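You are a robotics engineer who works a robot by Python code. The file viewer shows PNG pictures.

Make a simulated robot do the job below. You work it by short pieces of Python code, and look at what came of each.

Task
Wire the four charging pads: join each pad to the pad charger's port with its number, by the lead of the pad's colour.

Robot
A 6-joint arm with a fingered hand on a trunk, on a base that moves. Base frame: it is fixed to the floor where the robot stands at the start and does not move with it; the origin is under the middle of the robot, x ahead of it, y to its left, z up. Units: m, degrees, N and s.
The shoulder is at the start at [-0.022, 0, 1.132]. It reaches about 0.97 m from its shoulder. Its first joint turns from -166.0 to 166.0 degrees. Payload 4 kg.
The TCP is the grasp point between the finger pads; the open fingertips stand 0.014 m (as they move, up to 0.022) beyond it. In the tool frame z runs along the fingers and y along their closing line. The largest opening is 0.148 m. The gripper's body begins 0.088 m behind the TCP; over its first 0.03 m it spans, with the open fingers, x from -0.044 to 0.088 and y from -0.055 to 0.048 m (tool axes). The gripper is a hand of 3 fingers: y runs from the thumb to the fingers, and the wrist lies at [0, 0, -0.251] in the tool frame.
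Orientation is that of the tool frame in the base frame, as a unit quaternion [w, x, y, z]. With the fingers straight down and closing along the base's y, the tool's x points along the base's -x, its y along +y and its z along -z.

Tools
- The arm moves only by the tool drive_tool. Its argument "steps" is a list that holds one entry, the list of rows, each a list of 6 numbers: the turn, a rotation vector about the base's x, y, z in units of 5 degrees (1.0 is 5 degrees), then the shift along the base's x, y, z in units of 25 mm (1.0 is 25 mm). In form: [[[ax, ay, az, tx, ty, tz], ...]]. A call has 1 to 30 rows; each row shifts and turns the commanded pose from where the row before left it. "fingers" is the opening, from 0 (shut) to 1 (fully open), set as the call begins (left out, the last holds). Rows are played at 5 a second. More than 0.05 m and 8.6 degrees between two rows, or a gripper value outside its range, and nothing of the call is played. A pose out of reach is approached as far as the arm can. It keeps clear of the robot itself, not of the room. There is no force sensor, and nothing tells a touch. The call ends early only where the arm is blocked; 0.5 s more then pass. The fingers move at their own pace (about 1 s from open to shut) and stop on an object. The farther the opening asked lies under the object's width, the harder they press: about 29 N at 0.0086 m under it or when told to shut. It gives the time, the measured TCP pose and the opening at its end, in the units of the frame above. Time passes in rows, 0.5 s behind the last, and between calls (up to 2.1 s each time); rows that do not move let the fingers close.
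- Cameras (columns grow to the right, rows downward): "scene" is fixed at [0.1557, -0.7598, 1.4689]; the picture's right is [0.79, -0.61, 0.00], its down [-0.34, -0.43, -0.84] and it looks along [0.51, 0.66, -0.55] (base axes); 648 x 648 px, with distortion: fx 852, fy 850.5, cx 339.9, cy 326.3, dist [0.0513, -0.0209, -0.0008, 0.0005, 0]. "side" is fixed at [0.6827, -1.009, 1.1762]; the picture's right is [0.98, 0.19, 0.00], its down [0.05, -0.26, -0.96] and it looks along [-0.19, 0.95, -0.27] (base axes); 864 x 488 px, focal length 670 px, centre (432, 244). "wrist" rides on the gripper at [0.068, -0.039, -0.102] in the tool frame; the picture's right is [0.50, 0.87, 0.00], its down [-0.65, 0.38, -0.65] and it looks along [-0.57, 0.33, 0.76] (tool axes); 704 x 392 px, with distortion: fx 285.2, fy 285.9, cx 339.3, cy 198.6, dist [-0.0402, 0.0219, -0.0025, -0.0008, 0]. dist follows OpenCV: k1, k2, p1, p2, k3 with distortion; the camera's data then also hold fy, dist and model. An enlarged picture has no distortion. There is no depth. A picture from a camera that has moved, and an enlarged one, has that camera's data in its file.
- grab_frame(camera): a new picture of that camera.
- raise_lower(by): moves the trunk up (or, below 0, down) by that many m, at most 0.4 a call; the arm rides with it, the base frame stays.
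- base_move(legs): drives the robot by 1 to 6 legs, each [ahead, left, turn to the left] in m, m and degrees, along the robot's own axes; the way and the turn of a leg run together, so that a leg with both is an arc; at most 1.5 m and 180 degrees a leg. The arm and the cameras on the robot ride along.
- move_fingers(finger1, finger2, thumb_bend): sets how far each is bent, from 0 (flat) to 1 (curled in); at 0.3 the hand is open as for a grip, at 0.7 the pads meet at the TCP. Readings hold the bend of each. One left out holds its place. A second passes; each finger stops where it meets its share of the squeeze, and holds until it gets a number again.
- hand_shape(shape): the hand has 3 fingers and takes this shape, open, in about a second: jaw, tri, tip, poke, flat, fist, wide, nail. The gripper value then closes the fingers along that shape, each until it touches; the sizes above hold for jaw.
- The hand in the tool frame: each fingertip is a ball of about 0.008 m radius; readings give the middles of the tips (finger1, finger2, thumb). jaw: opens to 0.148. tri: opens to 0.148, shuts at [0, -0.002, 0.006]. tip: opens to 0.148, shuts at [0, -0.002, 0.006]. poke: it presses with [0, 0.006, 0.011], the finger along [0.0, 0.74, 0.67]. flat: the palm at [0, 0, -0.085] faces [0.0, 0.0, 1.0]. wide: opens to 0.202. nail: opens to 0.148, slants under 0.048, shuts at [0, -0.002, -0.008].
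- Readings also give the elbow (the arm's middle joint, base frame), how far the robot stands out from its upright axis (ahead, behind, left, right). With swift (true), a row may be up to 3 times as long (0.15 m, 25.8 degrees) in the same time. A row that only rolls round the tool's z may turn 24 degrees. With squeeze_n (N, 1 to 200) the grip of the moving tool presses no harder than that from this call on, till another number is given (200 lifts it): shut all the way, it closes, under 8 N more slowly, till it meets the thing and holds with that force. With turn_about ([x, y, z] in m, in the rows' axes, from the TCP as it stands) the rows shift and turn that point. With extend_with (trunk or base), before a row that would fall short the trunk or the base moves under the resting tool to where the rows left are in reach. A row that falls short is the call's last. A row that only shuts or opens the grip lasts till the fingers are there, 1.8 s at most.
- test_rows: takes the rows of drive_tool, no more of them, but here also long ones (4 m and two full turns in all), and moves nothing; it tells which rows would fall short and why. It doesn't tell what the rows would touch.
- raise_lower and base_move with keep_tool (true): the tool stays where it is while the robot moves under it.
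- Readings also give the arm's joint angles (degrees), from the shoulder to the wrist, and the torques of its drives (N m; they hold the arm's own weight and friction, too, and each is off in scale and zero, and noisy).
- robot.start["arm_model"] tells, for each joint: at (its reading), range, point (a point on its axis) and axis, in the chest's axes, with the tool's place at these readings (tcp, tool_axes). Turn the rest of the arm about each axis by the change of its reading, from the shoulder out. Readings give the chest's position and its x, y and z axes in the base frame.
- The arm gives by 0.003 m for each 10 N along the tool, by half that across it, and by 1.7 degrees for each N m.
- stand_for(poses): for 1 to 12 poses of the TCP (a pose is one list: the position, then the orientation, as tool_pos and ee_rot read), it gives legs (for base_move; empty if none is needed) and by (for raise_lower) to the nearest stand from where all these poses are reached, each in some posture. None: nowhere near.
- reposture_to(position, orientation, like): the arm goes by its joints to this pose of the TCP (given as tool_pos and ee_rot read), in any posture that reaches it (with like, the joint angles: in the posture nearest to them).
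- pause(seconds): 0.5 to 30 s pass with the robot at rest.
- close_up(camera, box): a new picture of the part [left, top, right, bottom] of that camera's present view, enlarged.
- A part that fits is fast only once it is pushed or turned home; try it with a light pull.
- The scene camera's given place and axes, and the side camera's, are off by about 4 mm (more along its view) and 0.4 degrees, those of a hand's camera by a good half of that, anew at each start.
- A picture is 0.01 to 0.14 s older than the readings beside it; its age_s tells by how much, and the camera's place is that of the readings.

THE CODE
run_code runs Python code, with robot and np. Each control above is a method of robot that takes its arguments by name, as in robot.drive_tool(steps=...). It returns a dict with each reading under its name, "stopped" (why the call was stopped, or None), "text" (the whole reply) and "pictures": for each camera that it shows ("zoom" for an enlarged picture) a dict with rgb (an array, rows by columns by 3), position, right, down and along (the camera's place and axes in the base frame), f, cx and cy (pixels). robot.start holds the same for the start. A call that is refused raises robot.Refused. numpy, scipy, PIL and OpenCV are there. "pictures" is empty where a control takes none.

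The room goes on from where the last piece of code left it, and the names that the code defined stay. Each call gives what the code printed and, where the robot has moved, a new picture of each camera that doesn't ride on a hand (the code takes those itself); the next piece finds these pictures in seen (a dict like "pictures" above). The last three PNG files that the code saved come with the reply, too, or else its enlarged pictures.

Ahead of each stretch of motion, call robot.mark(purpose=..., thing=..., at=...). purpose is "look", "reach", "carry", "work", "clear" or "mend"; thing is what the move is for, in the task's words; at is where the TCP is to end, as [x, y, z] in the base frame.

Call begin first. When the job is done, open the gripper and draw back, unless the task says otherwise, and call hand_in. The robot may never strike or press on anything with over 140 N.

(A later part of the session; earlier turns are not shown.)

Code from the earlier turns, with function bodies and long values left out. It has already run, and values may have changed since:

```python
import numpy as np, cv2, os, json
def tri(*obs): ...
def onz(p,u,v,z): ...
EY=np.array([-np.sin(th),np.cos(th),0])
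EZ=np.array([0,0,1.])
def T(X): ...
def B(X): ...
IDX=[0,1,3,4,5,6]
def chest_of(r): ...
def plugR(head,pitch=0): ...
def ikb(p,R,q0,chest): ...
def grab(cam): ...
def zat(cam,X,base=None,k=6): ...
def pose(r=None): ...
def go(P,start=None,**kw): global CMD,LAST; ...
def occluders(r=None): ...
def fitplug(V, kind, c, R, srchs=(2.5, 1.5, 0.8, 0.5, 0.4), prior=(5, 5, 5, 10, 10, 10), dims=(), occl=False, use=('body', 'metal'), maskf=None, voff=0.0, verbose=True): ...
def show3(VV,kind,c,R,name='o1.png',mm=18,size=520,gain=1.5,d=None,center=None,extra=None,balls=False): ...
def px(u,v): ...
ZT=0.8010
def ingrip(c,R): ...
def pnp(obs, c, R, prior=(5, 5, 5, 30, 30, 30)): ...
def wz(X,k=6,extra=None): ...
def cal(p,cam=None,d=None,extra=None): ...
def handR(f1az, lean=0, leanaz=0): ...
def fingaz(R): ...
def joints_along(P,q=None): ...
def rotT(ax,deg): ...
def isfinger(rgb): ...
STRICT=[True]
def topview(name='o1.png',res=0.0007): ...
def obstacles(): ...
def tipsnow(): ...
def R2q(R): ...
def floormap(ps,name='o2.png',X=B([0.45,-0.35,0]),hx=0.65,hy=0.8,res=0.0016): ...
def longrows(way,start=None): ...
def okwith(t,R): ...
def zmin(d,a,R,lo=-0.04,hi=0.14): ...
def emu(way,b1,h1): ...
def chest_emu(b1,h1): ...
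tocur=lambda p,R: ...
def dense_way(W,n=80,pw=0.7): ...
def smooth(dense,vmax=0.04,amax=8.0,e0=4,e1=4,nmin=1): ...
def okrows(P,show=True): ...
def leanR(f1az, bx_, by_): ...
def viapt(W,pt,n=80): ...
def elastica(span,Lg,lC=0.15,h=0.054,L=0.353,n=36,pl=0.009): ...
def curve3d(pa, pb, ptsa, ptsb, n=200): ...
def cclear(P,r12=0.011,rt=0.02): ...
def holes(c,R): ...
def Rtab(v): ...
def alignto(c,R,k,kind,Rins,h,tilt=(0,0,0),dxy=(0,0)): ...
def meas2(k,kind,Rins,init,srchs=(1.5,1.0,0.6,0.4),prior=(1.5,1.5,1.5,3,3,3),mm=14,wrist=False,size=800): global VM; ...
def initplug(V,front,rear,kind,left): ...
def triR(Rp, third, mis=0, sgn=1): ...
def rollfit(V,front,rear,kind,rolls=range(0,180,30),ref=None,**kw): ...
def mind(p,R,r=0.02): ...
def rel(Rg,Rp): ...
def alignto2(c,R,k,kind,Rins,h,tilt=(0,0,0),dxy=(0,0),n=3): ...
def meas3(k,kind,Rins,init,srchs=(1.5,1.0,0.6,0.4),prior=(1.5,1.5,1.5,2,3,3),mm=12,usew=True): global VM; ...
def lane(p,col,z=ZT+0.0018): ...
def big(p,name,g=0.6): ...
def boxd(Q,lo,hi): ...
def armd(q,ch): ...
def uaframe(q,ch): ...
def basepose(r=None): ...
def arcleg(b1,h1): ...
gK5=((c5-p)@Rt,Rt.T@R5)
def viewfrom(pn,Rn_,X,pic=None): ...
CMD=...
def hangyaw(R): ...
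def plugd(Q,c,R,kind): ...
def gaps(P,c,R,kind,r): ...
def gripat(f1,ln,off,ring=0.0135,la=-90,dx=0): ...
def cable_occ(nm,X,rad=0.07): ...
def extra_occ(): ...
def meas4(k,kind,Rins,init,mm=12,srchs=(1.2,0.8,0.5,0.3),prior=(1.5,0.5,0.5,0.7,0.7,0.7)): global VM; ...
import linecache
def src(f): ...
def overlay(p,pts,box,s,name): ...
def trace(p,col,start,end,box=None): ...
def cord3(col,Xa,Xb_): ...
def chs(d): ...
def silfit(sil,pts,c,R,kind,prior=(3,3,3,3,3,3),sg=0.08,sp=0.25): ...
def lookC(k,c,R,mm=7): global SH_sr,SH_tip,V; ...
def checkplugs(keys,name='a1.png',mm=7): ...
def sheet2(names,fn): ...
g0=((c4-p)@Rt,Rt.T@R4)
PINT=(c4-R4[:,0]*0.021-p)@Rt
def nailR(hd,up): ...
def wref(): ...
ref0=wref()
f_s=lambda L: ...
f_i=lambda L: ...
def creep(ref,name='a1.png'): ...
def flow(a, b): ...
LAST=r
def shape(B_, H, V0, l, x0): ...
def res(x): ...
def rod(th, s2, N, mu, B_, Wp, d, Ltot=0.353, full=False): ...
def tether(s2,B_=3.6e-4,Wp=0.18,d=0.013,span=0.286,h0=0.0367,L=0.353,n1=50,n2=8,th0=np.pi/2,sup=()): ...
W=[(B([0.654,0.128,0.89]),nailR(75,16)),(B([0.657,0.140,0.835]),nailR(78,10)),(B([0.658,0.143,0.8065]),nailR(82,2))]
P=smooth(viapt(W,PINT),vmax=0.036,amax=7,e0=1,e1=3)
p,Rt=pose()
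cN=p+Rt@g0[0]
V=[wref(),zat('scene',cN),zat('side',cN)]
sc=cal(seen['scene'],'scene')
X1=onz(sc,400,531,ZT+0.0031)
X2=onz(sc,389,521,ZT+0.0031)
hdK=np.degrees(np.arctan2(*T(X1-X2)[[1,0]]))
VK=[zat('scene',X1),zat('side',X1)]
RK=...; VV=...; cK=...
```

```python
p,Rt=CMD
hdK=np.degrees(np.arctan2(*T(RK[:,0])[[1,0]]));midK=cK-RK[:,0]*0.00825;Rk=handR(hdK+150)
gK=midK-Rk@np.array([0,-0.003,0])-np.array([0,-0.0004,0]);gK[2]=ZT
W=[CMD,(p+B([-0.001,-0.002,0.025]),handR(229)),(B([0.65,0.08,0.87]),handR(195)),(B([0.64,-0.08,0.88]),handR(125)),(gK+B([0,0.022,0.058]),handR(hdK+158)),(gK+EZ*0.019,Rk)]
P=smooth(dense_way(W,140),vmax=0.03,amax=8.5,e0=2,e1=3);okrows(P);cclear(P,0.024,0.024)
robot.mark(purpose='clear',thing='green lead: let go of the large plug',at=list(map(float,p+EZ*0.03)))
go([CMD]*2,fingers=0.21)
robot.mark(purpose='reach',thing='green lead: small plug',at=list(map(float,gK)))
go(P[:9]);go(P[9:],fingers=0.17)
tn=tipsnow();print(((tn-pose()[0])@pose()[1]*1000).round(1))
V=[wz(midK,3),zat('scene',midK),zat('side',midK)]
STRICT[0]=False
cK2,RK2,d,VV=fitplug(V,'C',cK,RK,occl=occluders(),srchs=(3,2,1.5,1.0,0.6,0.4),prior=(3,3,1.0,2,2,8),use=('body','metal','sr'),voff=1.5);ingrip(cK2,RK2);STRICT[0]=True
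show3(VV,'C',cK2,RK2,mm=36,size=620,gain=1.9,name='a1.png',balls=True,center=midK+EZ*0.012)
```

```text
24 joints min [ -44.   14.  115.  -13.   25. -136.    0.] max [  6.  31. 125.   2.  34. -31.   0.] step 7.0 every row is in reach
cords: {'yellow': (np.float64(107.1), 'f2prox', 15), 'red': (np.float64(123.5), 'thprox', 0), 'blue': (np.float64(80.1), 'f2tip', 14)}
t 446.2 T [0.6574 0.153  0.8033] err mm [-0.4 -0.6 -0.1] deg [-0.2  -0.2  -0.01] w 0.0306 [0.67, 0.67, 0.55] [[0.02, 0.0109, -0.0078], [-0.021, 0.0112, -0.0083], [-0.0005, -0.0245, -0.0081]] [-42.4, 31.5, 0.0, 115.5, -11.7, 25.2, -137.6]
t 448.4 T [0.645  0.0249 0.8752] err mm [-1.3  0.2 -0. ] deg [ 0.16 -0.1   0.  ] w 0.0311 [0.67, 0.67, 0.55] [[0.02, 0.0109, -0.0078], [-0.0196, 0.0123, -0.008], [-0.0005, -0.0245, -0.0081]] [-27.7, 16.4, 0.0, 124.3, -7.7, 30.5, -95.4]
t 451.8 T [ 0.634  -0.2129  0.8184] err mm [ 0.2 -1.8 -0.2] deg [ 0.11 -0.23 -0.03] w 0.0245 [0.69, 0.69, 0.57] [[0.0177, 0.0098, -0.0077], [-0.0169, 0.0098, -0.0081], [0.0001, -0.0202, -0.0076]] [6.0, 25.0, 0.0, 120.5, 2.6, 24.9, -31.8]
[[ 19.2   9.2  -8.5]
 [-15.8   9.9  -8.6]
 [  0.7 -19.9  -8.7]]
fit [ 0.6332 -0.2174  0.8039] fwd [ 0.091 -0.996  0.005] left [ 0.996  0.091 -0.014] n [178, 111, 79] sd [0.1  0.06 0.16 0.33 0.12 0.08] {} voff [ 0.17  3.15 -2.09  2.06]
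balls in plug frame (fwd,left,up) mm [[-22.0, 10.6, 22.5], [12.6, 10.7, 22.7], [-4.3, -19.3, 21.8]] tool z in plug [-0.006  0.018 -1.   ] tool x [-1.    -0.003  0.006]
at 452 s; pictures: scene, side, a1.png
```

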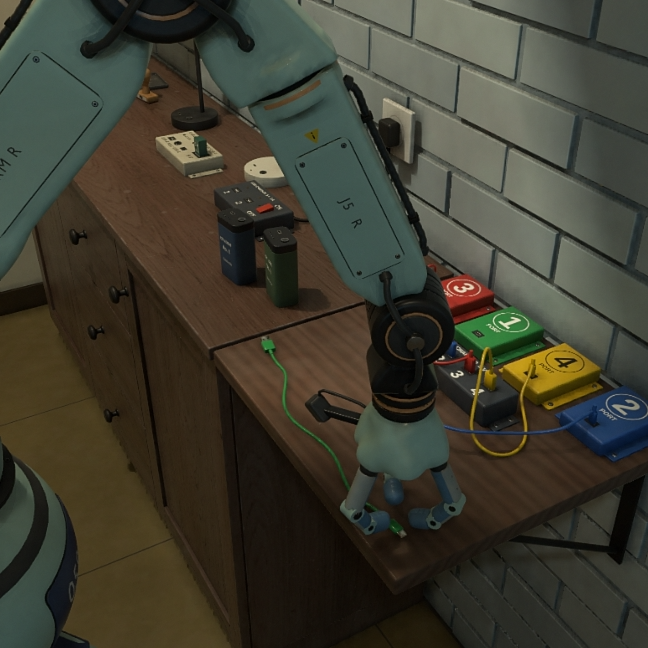

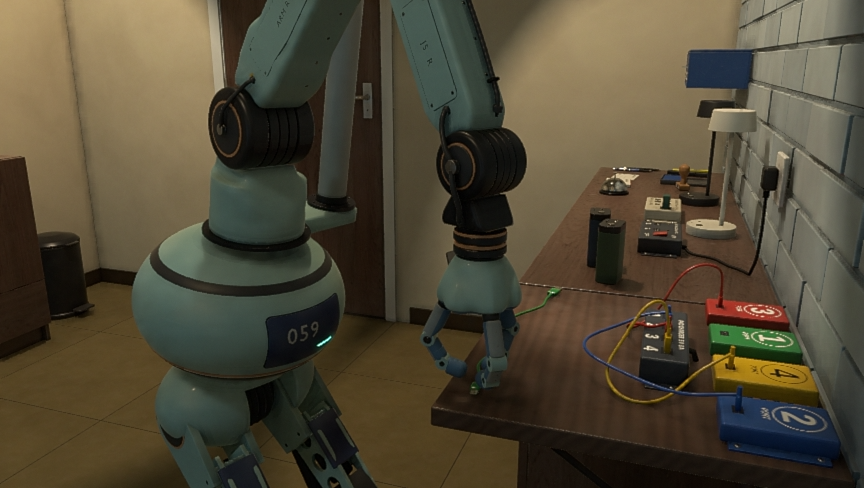

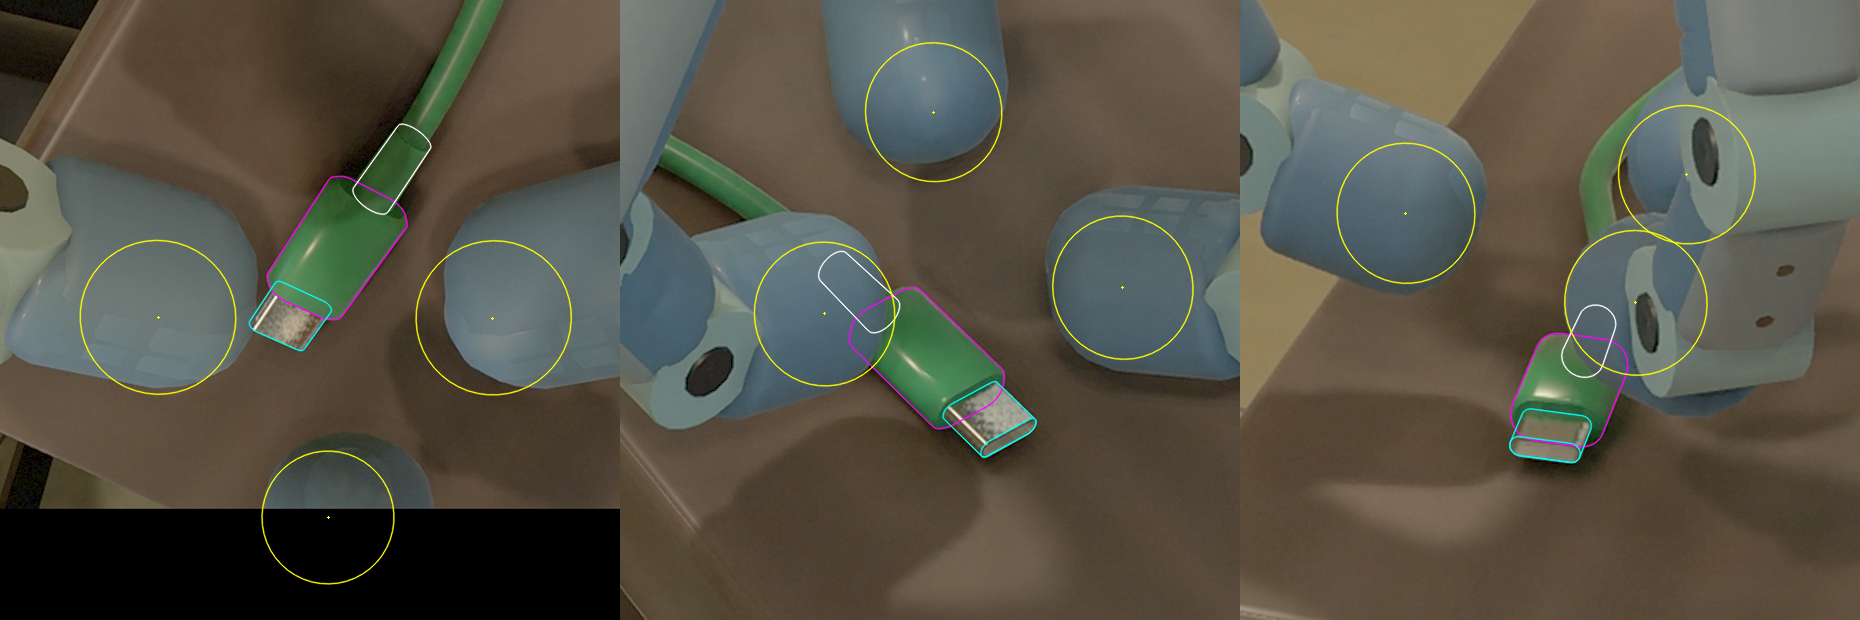

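```python
def campose(w):
    raw=w.get('raw',w);A=np.stack([raw['right'],raw['down'],raw['along']],1)
    r0=ref0.get('raw',ref0);return np.array(raw['position']),A
p,Rt=pose()
raw=V[0].get('raw',V[0]);print('cam in tool by LAST',((np.array(raw['position'])-p)@Rt*1000).round(1),'by CMD',((np.array(raw['position'])-CMD[0])@CMD[1]*1000).round(1))
CAMT=np.array([0.068,-0.039,-0.102])
def wpose(w):
    raw=w.get('raw',w);Rt=pose()[1];return np.array(raw['position'])-Rt@CAMT,Rt
pw_,Rt=wpose(V[0]);print(T(pw_-CMD[0])*1000)
print('plug middle in tool mm',((cK2-RK2[:,0]*0.00825-pw_)@Rt*1000).round(1))
print('static: plug middle - CMD in tool',((midK-CMD[0])@Rt*1000).round(1))
```

```text
cam in tool by LAST [  71.1  -38.2 -102.4] by CMD [  69.2  -38.6 -102.1]
[0.7035 1.3862 0.1472]
plug middle in tool mm [ 0.7 -2.  14.9]
static: plug middle - CMD in tool [-0.4 -3.  15.8]
at 452 s; pictures: none, as the robot has not moved
```

```python
p,Rt=CMD;dxy=Rt@np.array([0.0003,0.0005,0]);dxy[2]=0
tqf=np.array(LAST['joint torques'])
P=[(p+dxy*a-EZ*d/1000,Rt) for a,d in ((0.8,4),(1,9.5),(1,14.3),(1,17.6),(1,19.8))]
r=go(P);print(np.array(r['joint torques'])-tqf)
V=[wz(midK,3),zat('scene',midK),zat('side',midK)]
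STRICT[0]=False
cK3,RK3,d,VV=fitplug(V[:1],'C',cK2,RK2,occl=occluders(),srchs=(3,2,1.5,1.0,0.6,0.4),prior=(3,3,0.5,1,1,8),use=('body','metal','sr'));STRICT[0]=True
pw_,Rt=wpose(V[0]);print('plug middle in tool mm',((cK3-RK3[:,0]*0.00825-pw_)@Rt*1000).round(1))
show3(VV+V[1:],'C',cK3,RK3,mm=30,size=620,gain=1.9,name='a1.png',center=midK+EZ*0.004)
```

```text
t 453.3 T [ 0.6335 -0.2121  0.7995] err mm [-0.8 -1.3  0.7] deg [ 0.11 -0.23 -0.03] w 0.0246 [0.69, 0.69, 0.57] [[0.0177, 0.0098, -0.0077], [-0.0169, 0.0098, -0.0081], [0.0001, -0.0202, -0.0076]] [5.9, 27.6, 0.0, 120.4, 2.8, 22.4, -32.0]
[ 0.05  1.17 -0.21  0.54  0.11  0.05  0.02]
fit [ 0.6321 -0.2181  0.8034] fwd [ 0.092 -0.996  0.008] left [ 0.995  0.092 -0.041] n [171] sd [0.15 0.08 0.2  0.6  0.32 0.17] {} voff []
plug middle in tool mm [ 0.6 -1.7 -3.8]
at 453 s; pictures: scene, side, a1.png
```

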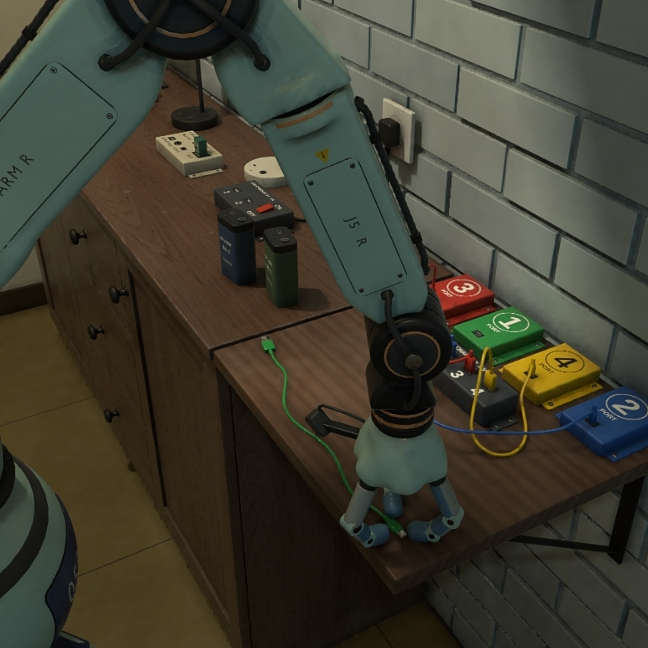

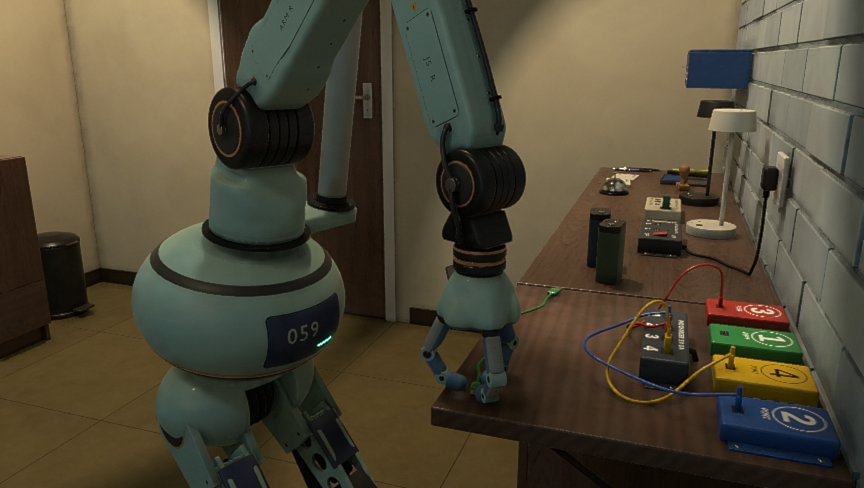

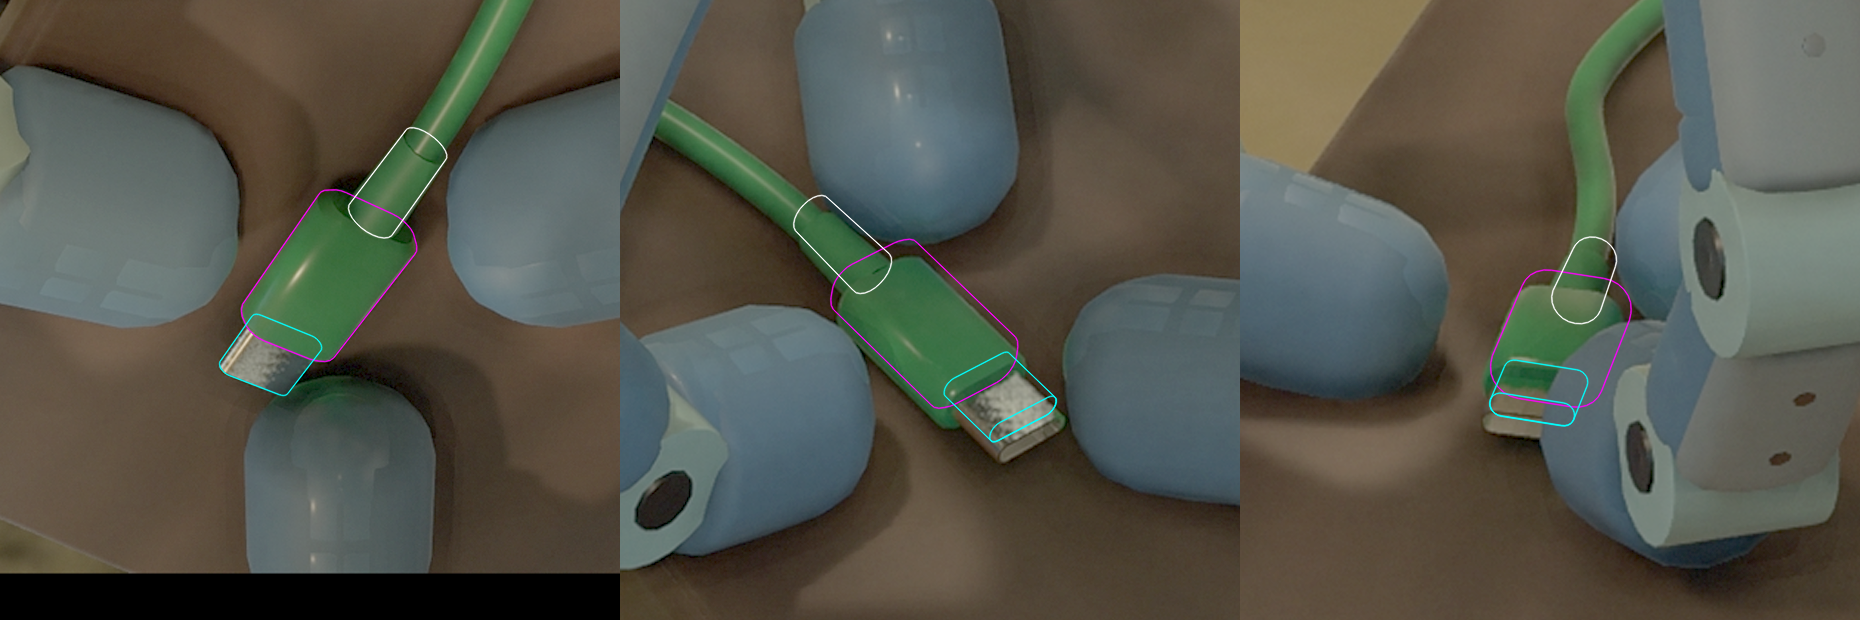

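```python
p,Rt=CMD
r=go([(p-EZ*0.0005,Rt)]);r=go([CMD],fingers=0,squeeze_n=5);print(np.array(r['joint torques'])-tqf)
p,Rt=CMD
robot.mark(purpose='carry',thing='green lead: draw the small plug over the near edge',at=list(map(float,B([0.665,-0.335,0.75]))))
r=go([(p+EZ*d,Rt) for d in (0.004,0.009,0.013)])
c0=cK3+EZ*0.011;V=[wz(c0-RK3[:,0]*0.008,4),zat('scene',c0),zat('side',c0)]
STRICT[0]=False
c4,R4,d,VV=fitplug(V,'C',c0,RK3,occl=occluders(),srchs=(2.5,1.5,1.0,0.6,0.4),prior=(3,3,3,8,8,8),use=('body','metal','sr'),voff=1.5);STRICT[0]=True
show3(VV,'C',c4,R4,mm=26,size=620,gain=1.9,name='a1.png',center=c4-R4[:,0]*0.008)
pw_,Rt=wpose(V[0]);g0=((c4-pw_)@Rt,Rt.T@R4);PINT=(c4-R4[:,0]*0.0165-pw_)@Rt;print(g0,PINT)
Cg,pa,pb=cord3('g',B([0.655,0.135,ZT+0.003]),c4-R4[:,0]*0.03);print(T(Cg[::12]).round(3).tolist())
```

```text
t 453.8 T [ 0.6335 -0.2121  0.799 ] err mm [-0.8 -1.3  0.7] deg [ 0.11 -0.23  0.05] w 0.0254 [0.69, 0.69, 0.56] [[0.0177, 0.0098, -0.0077], [-0.0169, 0.0098, -0.0081], [-0.0008, -0.0215, -0.0081]] [5.9, 27.7, 0.0, 120.4, 2.8, 22.3, -32.0]
t 454.5 T [ 0.6336 -0.2121  0.7996] err mm [-0.7 -1.3  1.3] deg [ 0.11 -0.23  0.05] w 0.0136 [0.72, 0.71, 0.6] [[0.0124, 0.0077, -0.0083], [-0.0132, 0.0083, -0.0083], [-0.0003, -0.0144, -0.0082]] [5.9, 27.6, 0.0, 120.4, 2.8, 22.4, -32.0]
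[-0.2   2.56 -0.17  1.45  0.11  0.13 -0.04]
t 455.4 T [ 0.6347 -0.2107  0.8111] err mm [ 0.5  0.1 -0.2] deg [ 0.11 -0.23  0.05] w 0.0137 [0.72, 0.72, 0.6] [[0.0122, 0.0072, -0.0089], [-0.0125, 0.007, -0.009], [-0.0003, -0.0144, -0.0082]] [5.9, 26.0, 0.0, 120.5, 2.6, 23.9, -31.9]
fit [ 0.6327 -0.2196  0.8104] fwd [ 0.11  -0.988 -0.107] left [ 0.977  0.127 -0.174] n [95, 106, 56] sd [0.18 0.14 0.31 0.59 0.12 0.11] {} voff [-1.16 -0.63 -0.81 -2.7 ]
(array([-0.0081, -0.0009,  0.0015]), array([[-0.9943,  0.033 , -0.1017],
       [ 0.0142,  0.9835,  0.1802],
       [ 0.1059,  0.1778, -0.9784]])) [ 0.0083 -0.0011 -0.0002]
[[0.655, 0.133, 0.803], [0.655, 0.107, 0.803], [0.652, 0.085, 0.803], [0.645, 0.07, 0.803], [0.637, 0.057, 0.802], [0.63, 0.043, 0.805], [0.623, 0.028, 0.808], [0.616, 0.012, 0.81], [0.614, -0.011, 0.811], [0.615, -0.034, 0.815], [0.616, -0.057, 0.82], [0.617, -0.078, 0.824], [0.618, -0.098, 0.825], [0.619, -0.107, 0.819], [0.621, -0.112, 0.812], [0.621, -0.118, 0.805], [0.619, -0.132, 0.803], [0.618, -0.148, 0.802], [0.621, -0.16, 0.799], [0.625, -0.177, 0.805], [0.629, -0.19, 0.813]]
at 455 s; pictures: scene, side, a1.png
```

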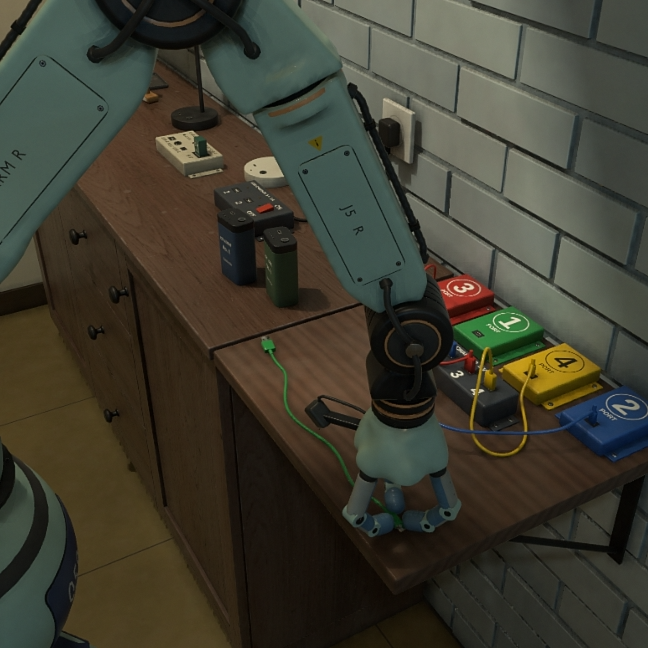

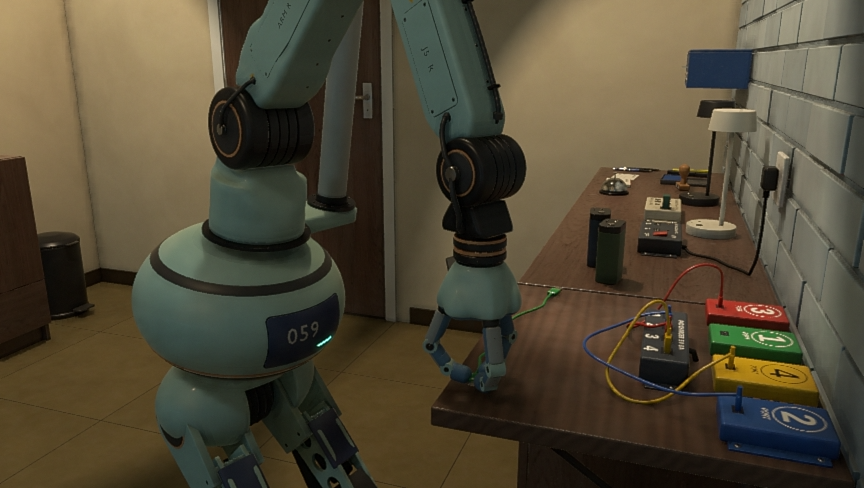

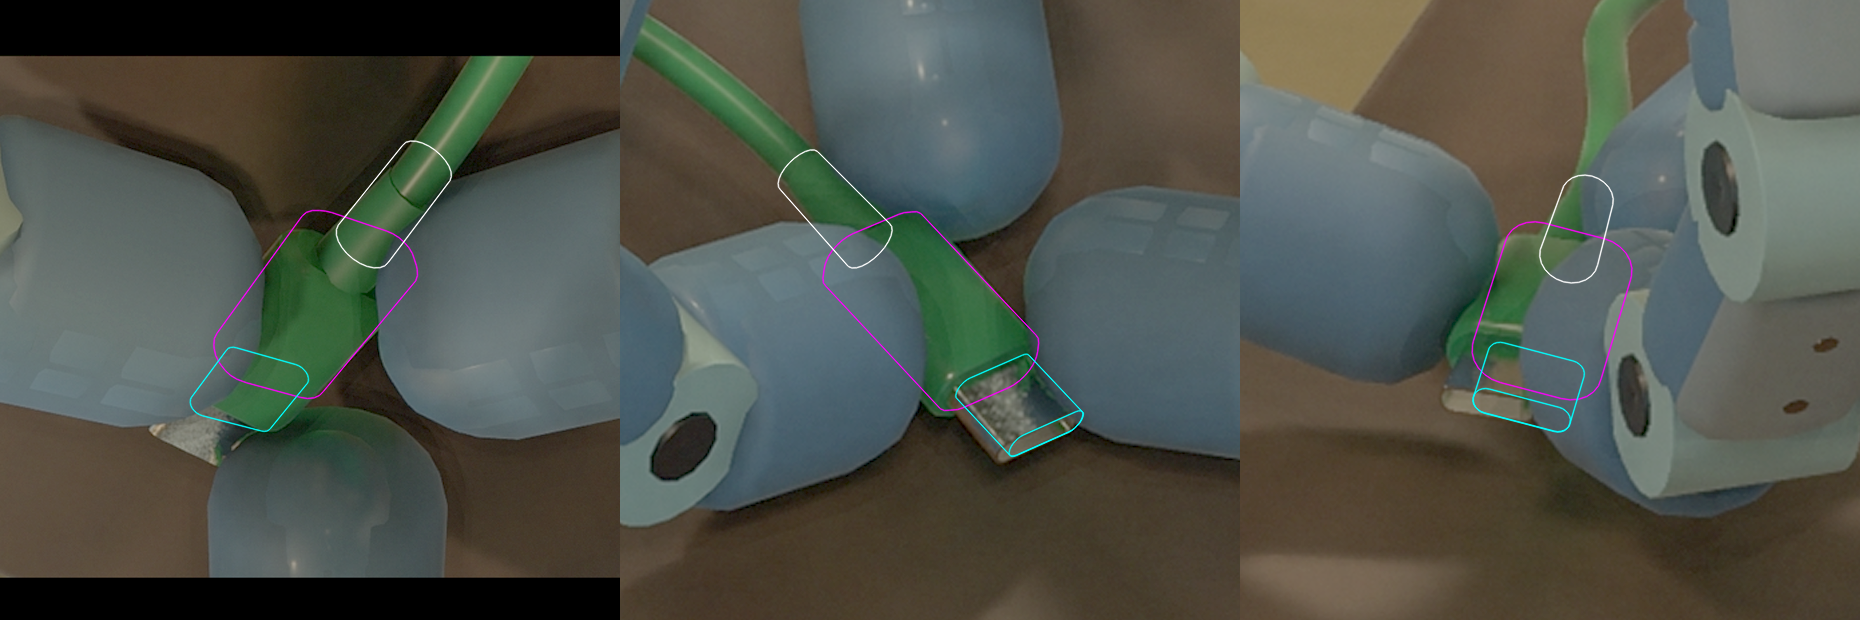

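```python
PINT=np.array([0.0083,-0.003,-0.0035])
def nailclear(P,r=0.0145):
    Q=[];N=[]
    for d,nm in (((0.866,0.5),'f1'),((-0.866,0.5),'f2'),((0,-1),'th')):
        J=np.array([(r,-0.0085,0.0095),(r+0.0225,-0.011,0.0095),(0.06,-0.035,0.0105),(0.04,-0.085,0.011)])
        for a,b in zip(J[:-1],J[1:]):
            for t in np.linspace(0,1,6): v=a*(1-t)+b*t;Q.append([d[0]*v[0],d[1]*v[0],v[1],v[2]]);N.append(nm)
    Q=np.array(Q);lo,hi=obstacles()['table'];out=[]
    for p,R in P:
        X=T(p+Q[:,:3]@R.T);d=np.maximum(np.array(lo)-X,X-np.array(hi));dist=np.linalg.norm(np.maximum(d,0),axis=1)+np.minimum(d.max(1),0)-Q[:,3];out.append(round(float(dist.min())*1000,1))
    return out
W=[(B([0.648,-0.25,0.817]),nailR(-80,-3)),(B([0.663,-0.296,0.803]),nailR(-80,-20)),(B([0.670,-0.328,0.750]),nailR(-82,-44))]
P=smooth(viapt(W,PINT),vmax=0.016,amax=5.5,e0=2,e1=3);okrows(P);print(nailclear(P),nailclear(P[-1:],0.027))
r=go(P)
p,Rt=pose();pin=p+Rt@PINT;V=[wref(),zat('scene',pin+EZ*0.025,k=4),zat('side',pin+EZ*0.025,k=4)]
show3(V,None,pin,Rt,mm=60,size=620,gain=1.9,name='a1.png',center=pin+EZ*0.015)
```

```text
14 joints min [  6.  26.  58.   3.  25. -67.   0.] max [ 27.  67. 120.  28.  85. -33.   0.] step 7.0 every row is in reach
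[11.0, 11.5, 12.2, 12.0, 11.6, 10.2, 9.8, 9.2, 9.3, 14.6, 21.6, 28.0, 32.7, 35.2] [26.9]
t 458.6 T [ 0.6724 -0.3316  0.7417] err mm [-1.  -0.6 -0. ] deg [ 0.17 -0.27  0.31] w 0.0132 [0.72, 0.72, 0.6] [[0.0121, 0.0072, -0.0078], [-0.0125, 0.007, -0.009], [-0.0002, -0.0137, -0.0094]] [27.1, 67.4, 0.0, 57.8, 28.2, 85.9, -67.1]
at 459 s; pictures: scene, side, a1.png
```

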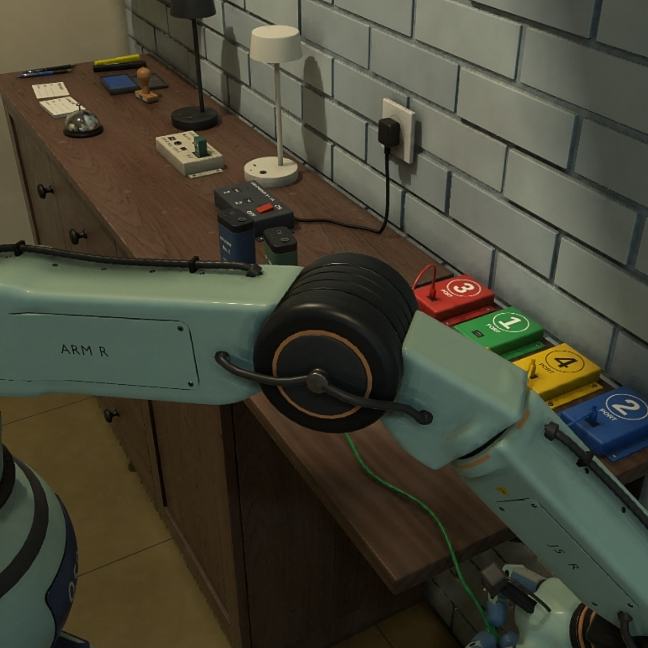

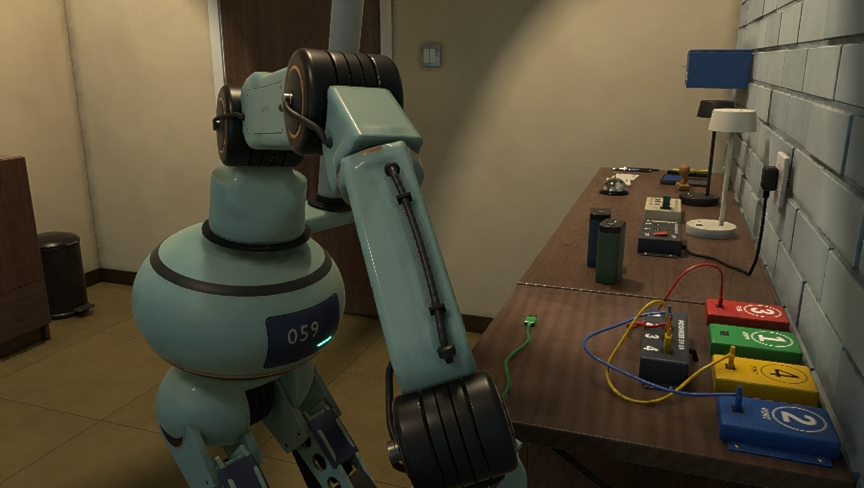

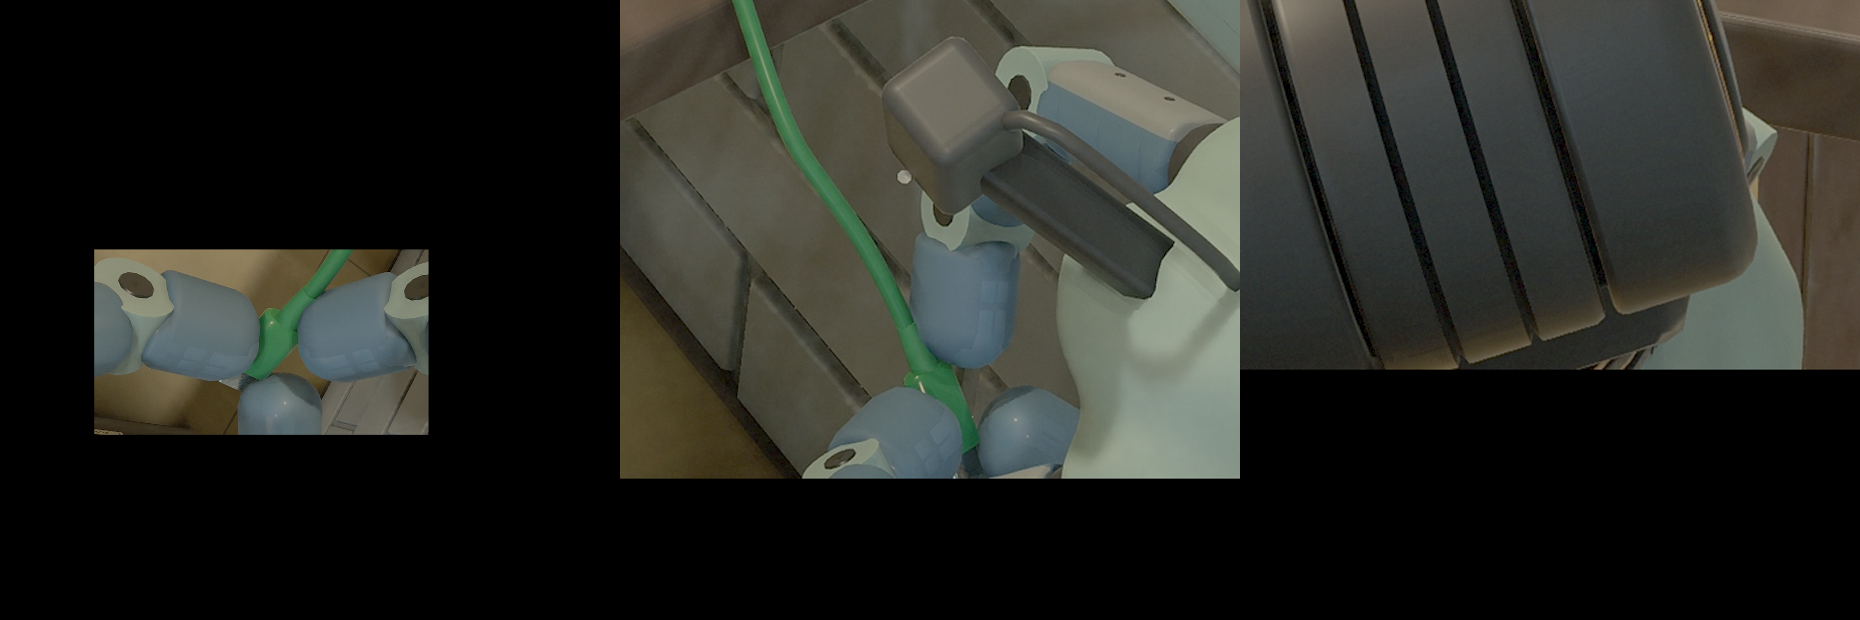

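```python
p,Rt=CMD
robot.mark(purpose='clear',thing='green lead: let the small plug hang at the near edge',at=list(map(float,p-Rt[:,2]*0.02)))
go([CMD]*2,fingers=0.27)
go([(p-Rt[:,2]*d,Rt) for d in (0.005,0.013,0.02)])
wr=grab('wrist');big(wr,'a2.png');X=B([0.668,-0.32,0.735])
Vh=V=[wz(X,3),zat('scene',X+EZ*0.02,k=4)]
show3(V,None,X,Rt,mm=45,size=800,gain=2.0,name='a1.png',center=X)
```

```text
t 460.2 T [ 0.6724 -0.3312  0.7416] err mm [-1.1 -0.2 -0.1] deg [ 0.17 -0.27  0.31] w 0.039 [0.64, 0.64, 0.52] [[0.0248, 0.0134, -0.0084], [-0.0241, 0.0134, -0.009], [-0.0004, -0.0288, -0.0083]] [27.0, 67.4, 0.0, 57.9, 28.2, 85.8, -67.1]
t 461.2 T [ 0.6745 -0.3449  0.7559] err mm [-0.9 -0.  -0.2] deg [ 0.15 -0.12  0.37] w 0.039 [0.64, 0.64, 0.52] [[0.0248, 0.0134, -0.0084], [-0.0241, 0.0134, -0.009], [-0.0004, -0.0288, -0.0083]] [27.8, 67.7, 0.0, 54.4, 27.7, 88.8, -66.2]
at 461 s; pictures: scene, side, a2.png, a1.png
```

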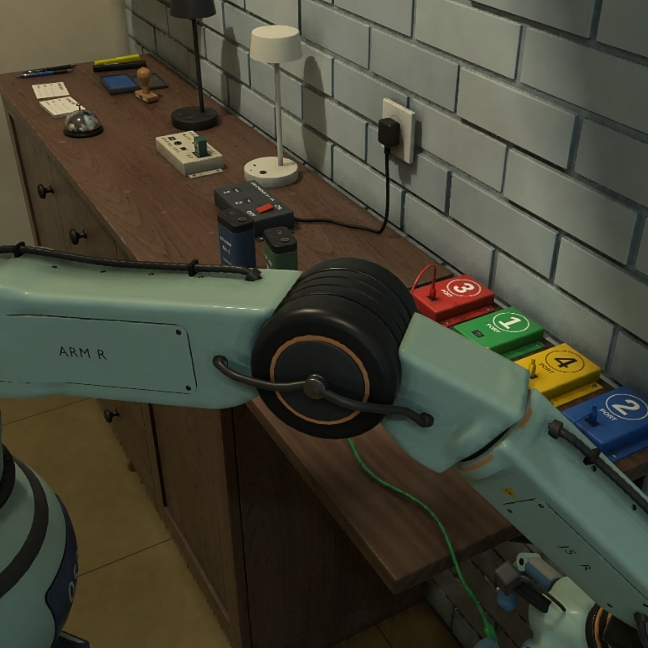

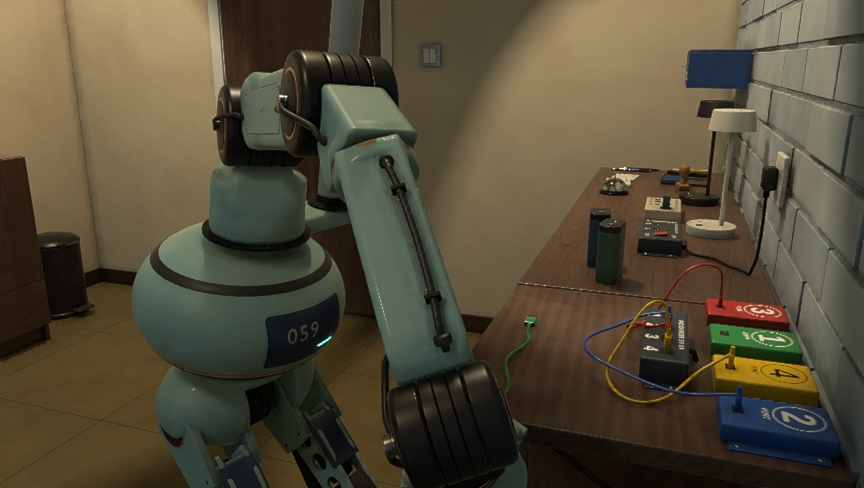

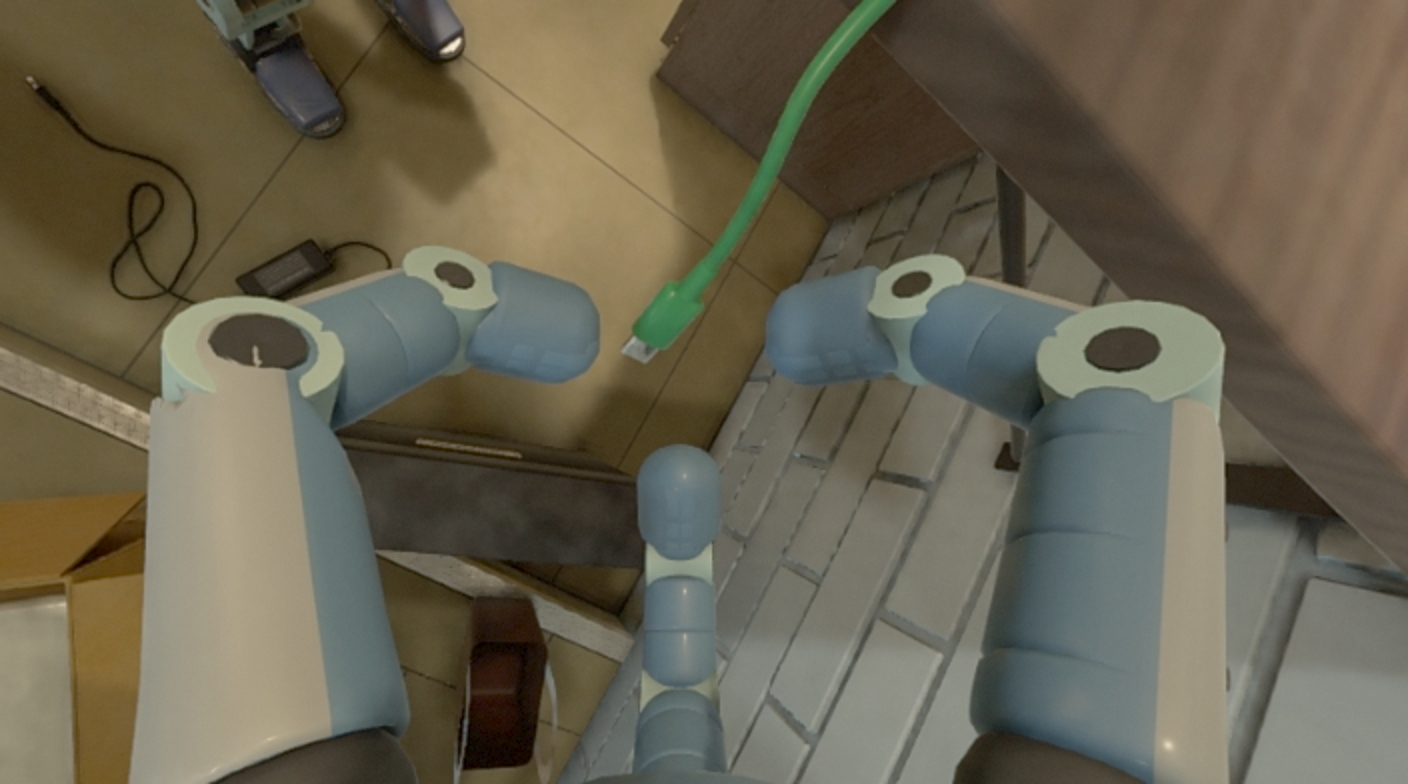

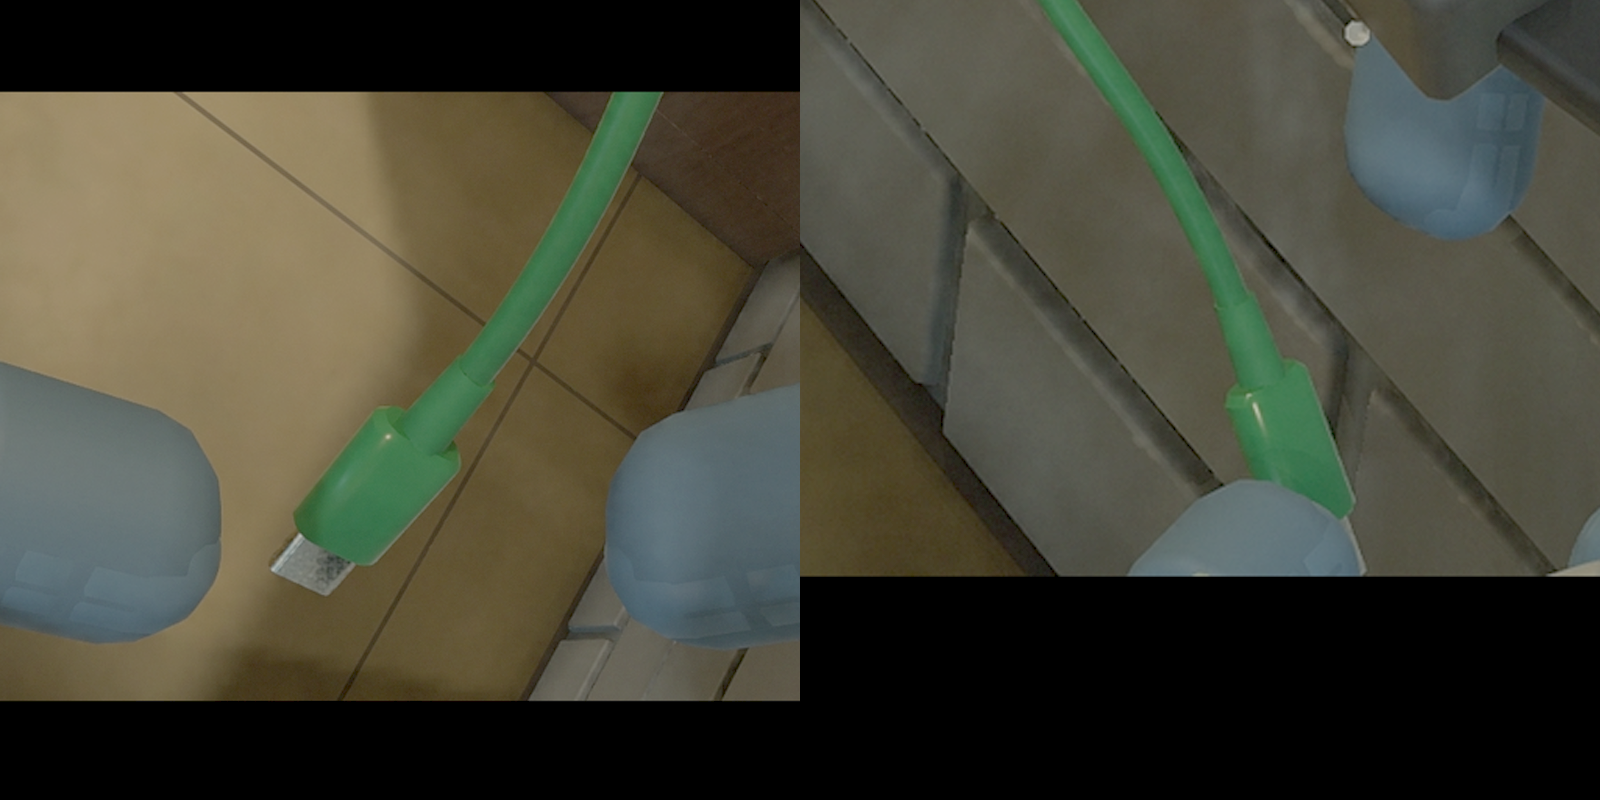

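```python
S_,e1=tri(px(477,370),px(1236,300))[:2];Pn,e2=tri(px(422,438),px(1263,380))[:2];print(T(S_),T(Pn),e1,e2)
ob=[((-0.026,0,0),px(477,370)),((-0.026,0,0),px(1236,300)),((-0.0165,0,0),px(422,438)),((-0.0165,0,0),px(1263,380)),((0.007,-0.0038,0.0006),px(272,569)),((0.007,0.0038,0.0006),px(327,595)),((0,0.005,0),px(1352,510))]
R0_=plugR(-85,50);c0,R0_=pnp(ob,Pn+R0_[:,0]*0.0165,R0_,prior=(3,3,3,25,20,20))
STRICT[0]=False
cC,RCp,d,VV=fitplug(V,'C',c0,R0_,occl=occluders(),srchs=(1.5,1.0,0.6,0.4),prior=(2,2,2,10,6,6),use=('body','metal','sr'),voff=1.5);STRICT[0]=True
show3(VV,'C',cC,RCp,mm=26,size=700,gain=2.0,name='a1.png',center=cC-RCp[:,0]*0.01)
f=T(RCp[:,0]);print('pitch',np.degrees(np.arcsin(-f[2])),'az',np.degrees(np.arctan2(f[1],f[0])),'ring',T(cC-RCp[:,0]*0.0135),'hang top az',hangyaw(RCp))
```

```text
[ 0.6699 -0.3198  0.7519] [ 0.6704 -0.3258  0.744 ] [0.00081381975086275, 0.0008138197508627208] [0.0003834131594036632, 0.00038341315940371623]
pnp [ 0.6705 -0.3372  0.7315] fwd [-0.0078 -0.6988 -0.7153] top [ 0.071  -0.7139  0.6966] res mm [ 0.1  1.  -0.8 -0.3 -0.   0.5 -0.3  0.  -0.  -0.2 -0.1  0.6 -0.5 -0.5]
fit [ 0.6693 -0.3379  0.736 ] fwd [ 0.018 -0.667 -0.745] left [ 0.958  0.225 -0.179] n [167, 130] sd [0.13 0.07 0.21 0.41 0.24 0.16] {} voff [0.44 1.54]
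pitch 48.15235023352797 az -88.48900631127805 ring [ 0.669  -0.3289  0.7461] hang top az -72.95936238667313
at 461 s; pictures: a1.png
```

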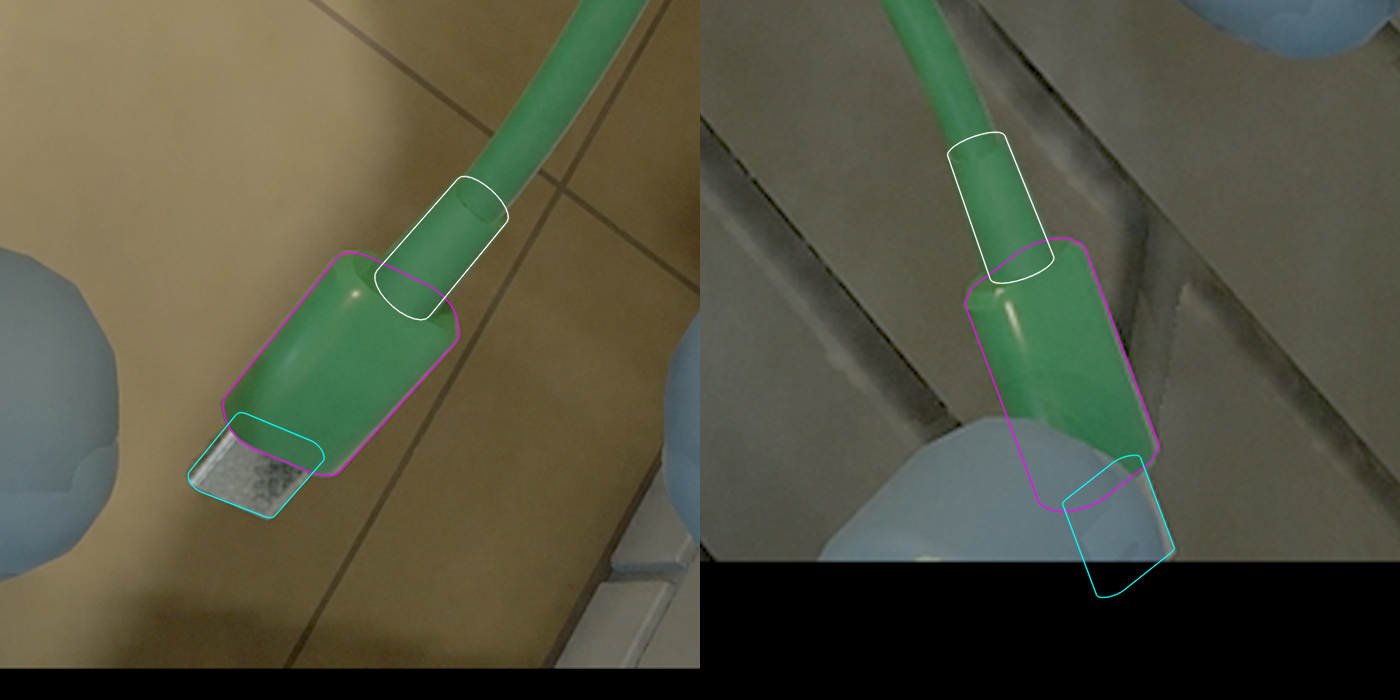

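```python
cC=cC-EZ*0.001
for f1 in (140,145,150):
  for lean in (16,19,22):
    Rg=handR(f1,lean,90);g=cC-RCp[:,0]*0.0095-Rg@np.array([0,0,0.0058]);m=min(mind(g-Rg[:,2]*s*0.5+EZ*s*0.5,Rg,0.021) for s in (0,0.01,0.02,0.03,0.045))
    q,e=ikb(g,Rg,[20,40,0,100,-10,30,-90],chest_of(LAST));print(f1,lean,np.round(rel(Rg,RCp)),round(m[0]*1000,1),m[1],q[IDX].round(),gaps([(g,Rg)],cC,RCp,'C',0.021))
```

```text
140 16 [26.  3.] 6.2 f1prox [  9.  40. 108. -41.  20. -69.] {'f1': np.float64(7.6), 'f2': np.float64(7.3), 'th': np.float64(6.7)}
140 19 [23.  3.] 3.2 f1prox [  8.  40. 109. -52.  20. -57.] {'f1': np.float64(7.9), 'f2': np.float64(7.4), 'th': np.float64(7.2)}
140 22 [20.  3.] 0.1 f1prox [  7.  40. 110. -61.  22. -47.] {'f1': np.float64(8.0), 'f2': np.float64(7.4), 'th': np.float64(7.6)}
145 16 [26.  8.] 9.6 f1prox [  9.  40. 108. -41.  20. -74.] {'f1': np.float64(7.6), 'f2': np.float64(7.2), 'th': np.float64(6.9)}
145 19 [23.  8.] 6.5 f1prox [  8.  40. 109. -52.  20. -62.] {'f1': np.float64(7.8), 'f2': np.float64(7.3), 'th': np.float64(7.4)}
145 22 [20.  8.] 3.3 f1prox [  7.  40. 110. -61.  22. -52.] {'f1': np.float64(8.0), 'f2': np.float64(7.3), 'th': np.float64(7.8)}
150 16 [26. 13.] 12.8 f1prox [  9.  40. 108. -41.  20. -79.] {'f1': np.float64(7.6), 'f2': np.float64(7.1), 'th': np.float64(7.1)}
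150 19 [23. 13.] 9.6 f1prox [  8.  40. 109. -52.  20. -67.] {'f1': np.float64(7.8), 'f2': np.float64(7.2), 'th': np.float64(7.6)}
150 22 [20. 13.] 6.5 f1prox [  7.  40. 110. -61.  22. -57.] {'f1': np.float64(7.9), 'f2': np.float64(7.3), 'th': np.float64(8.0)}
at 461 s; pictures: none, as the robot has not moved
```

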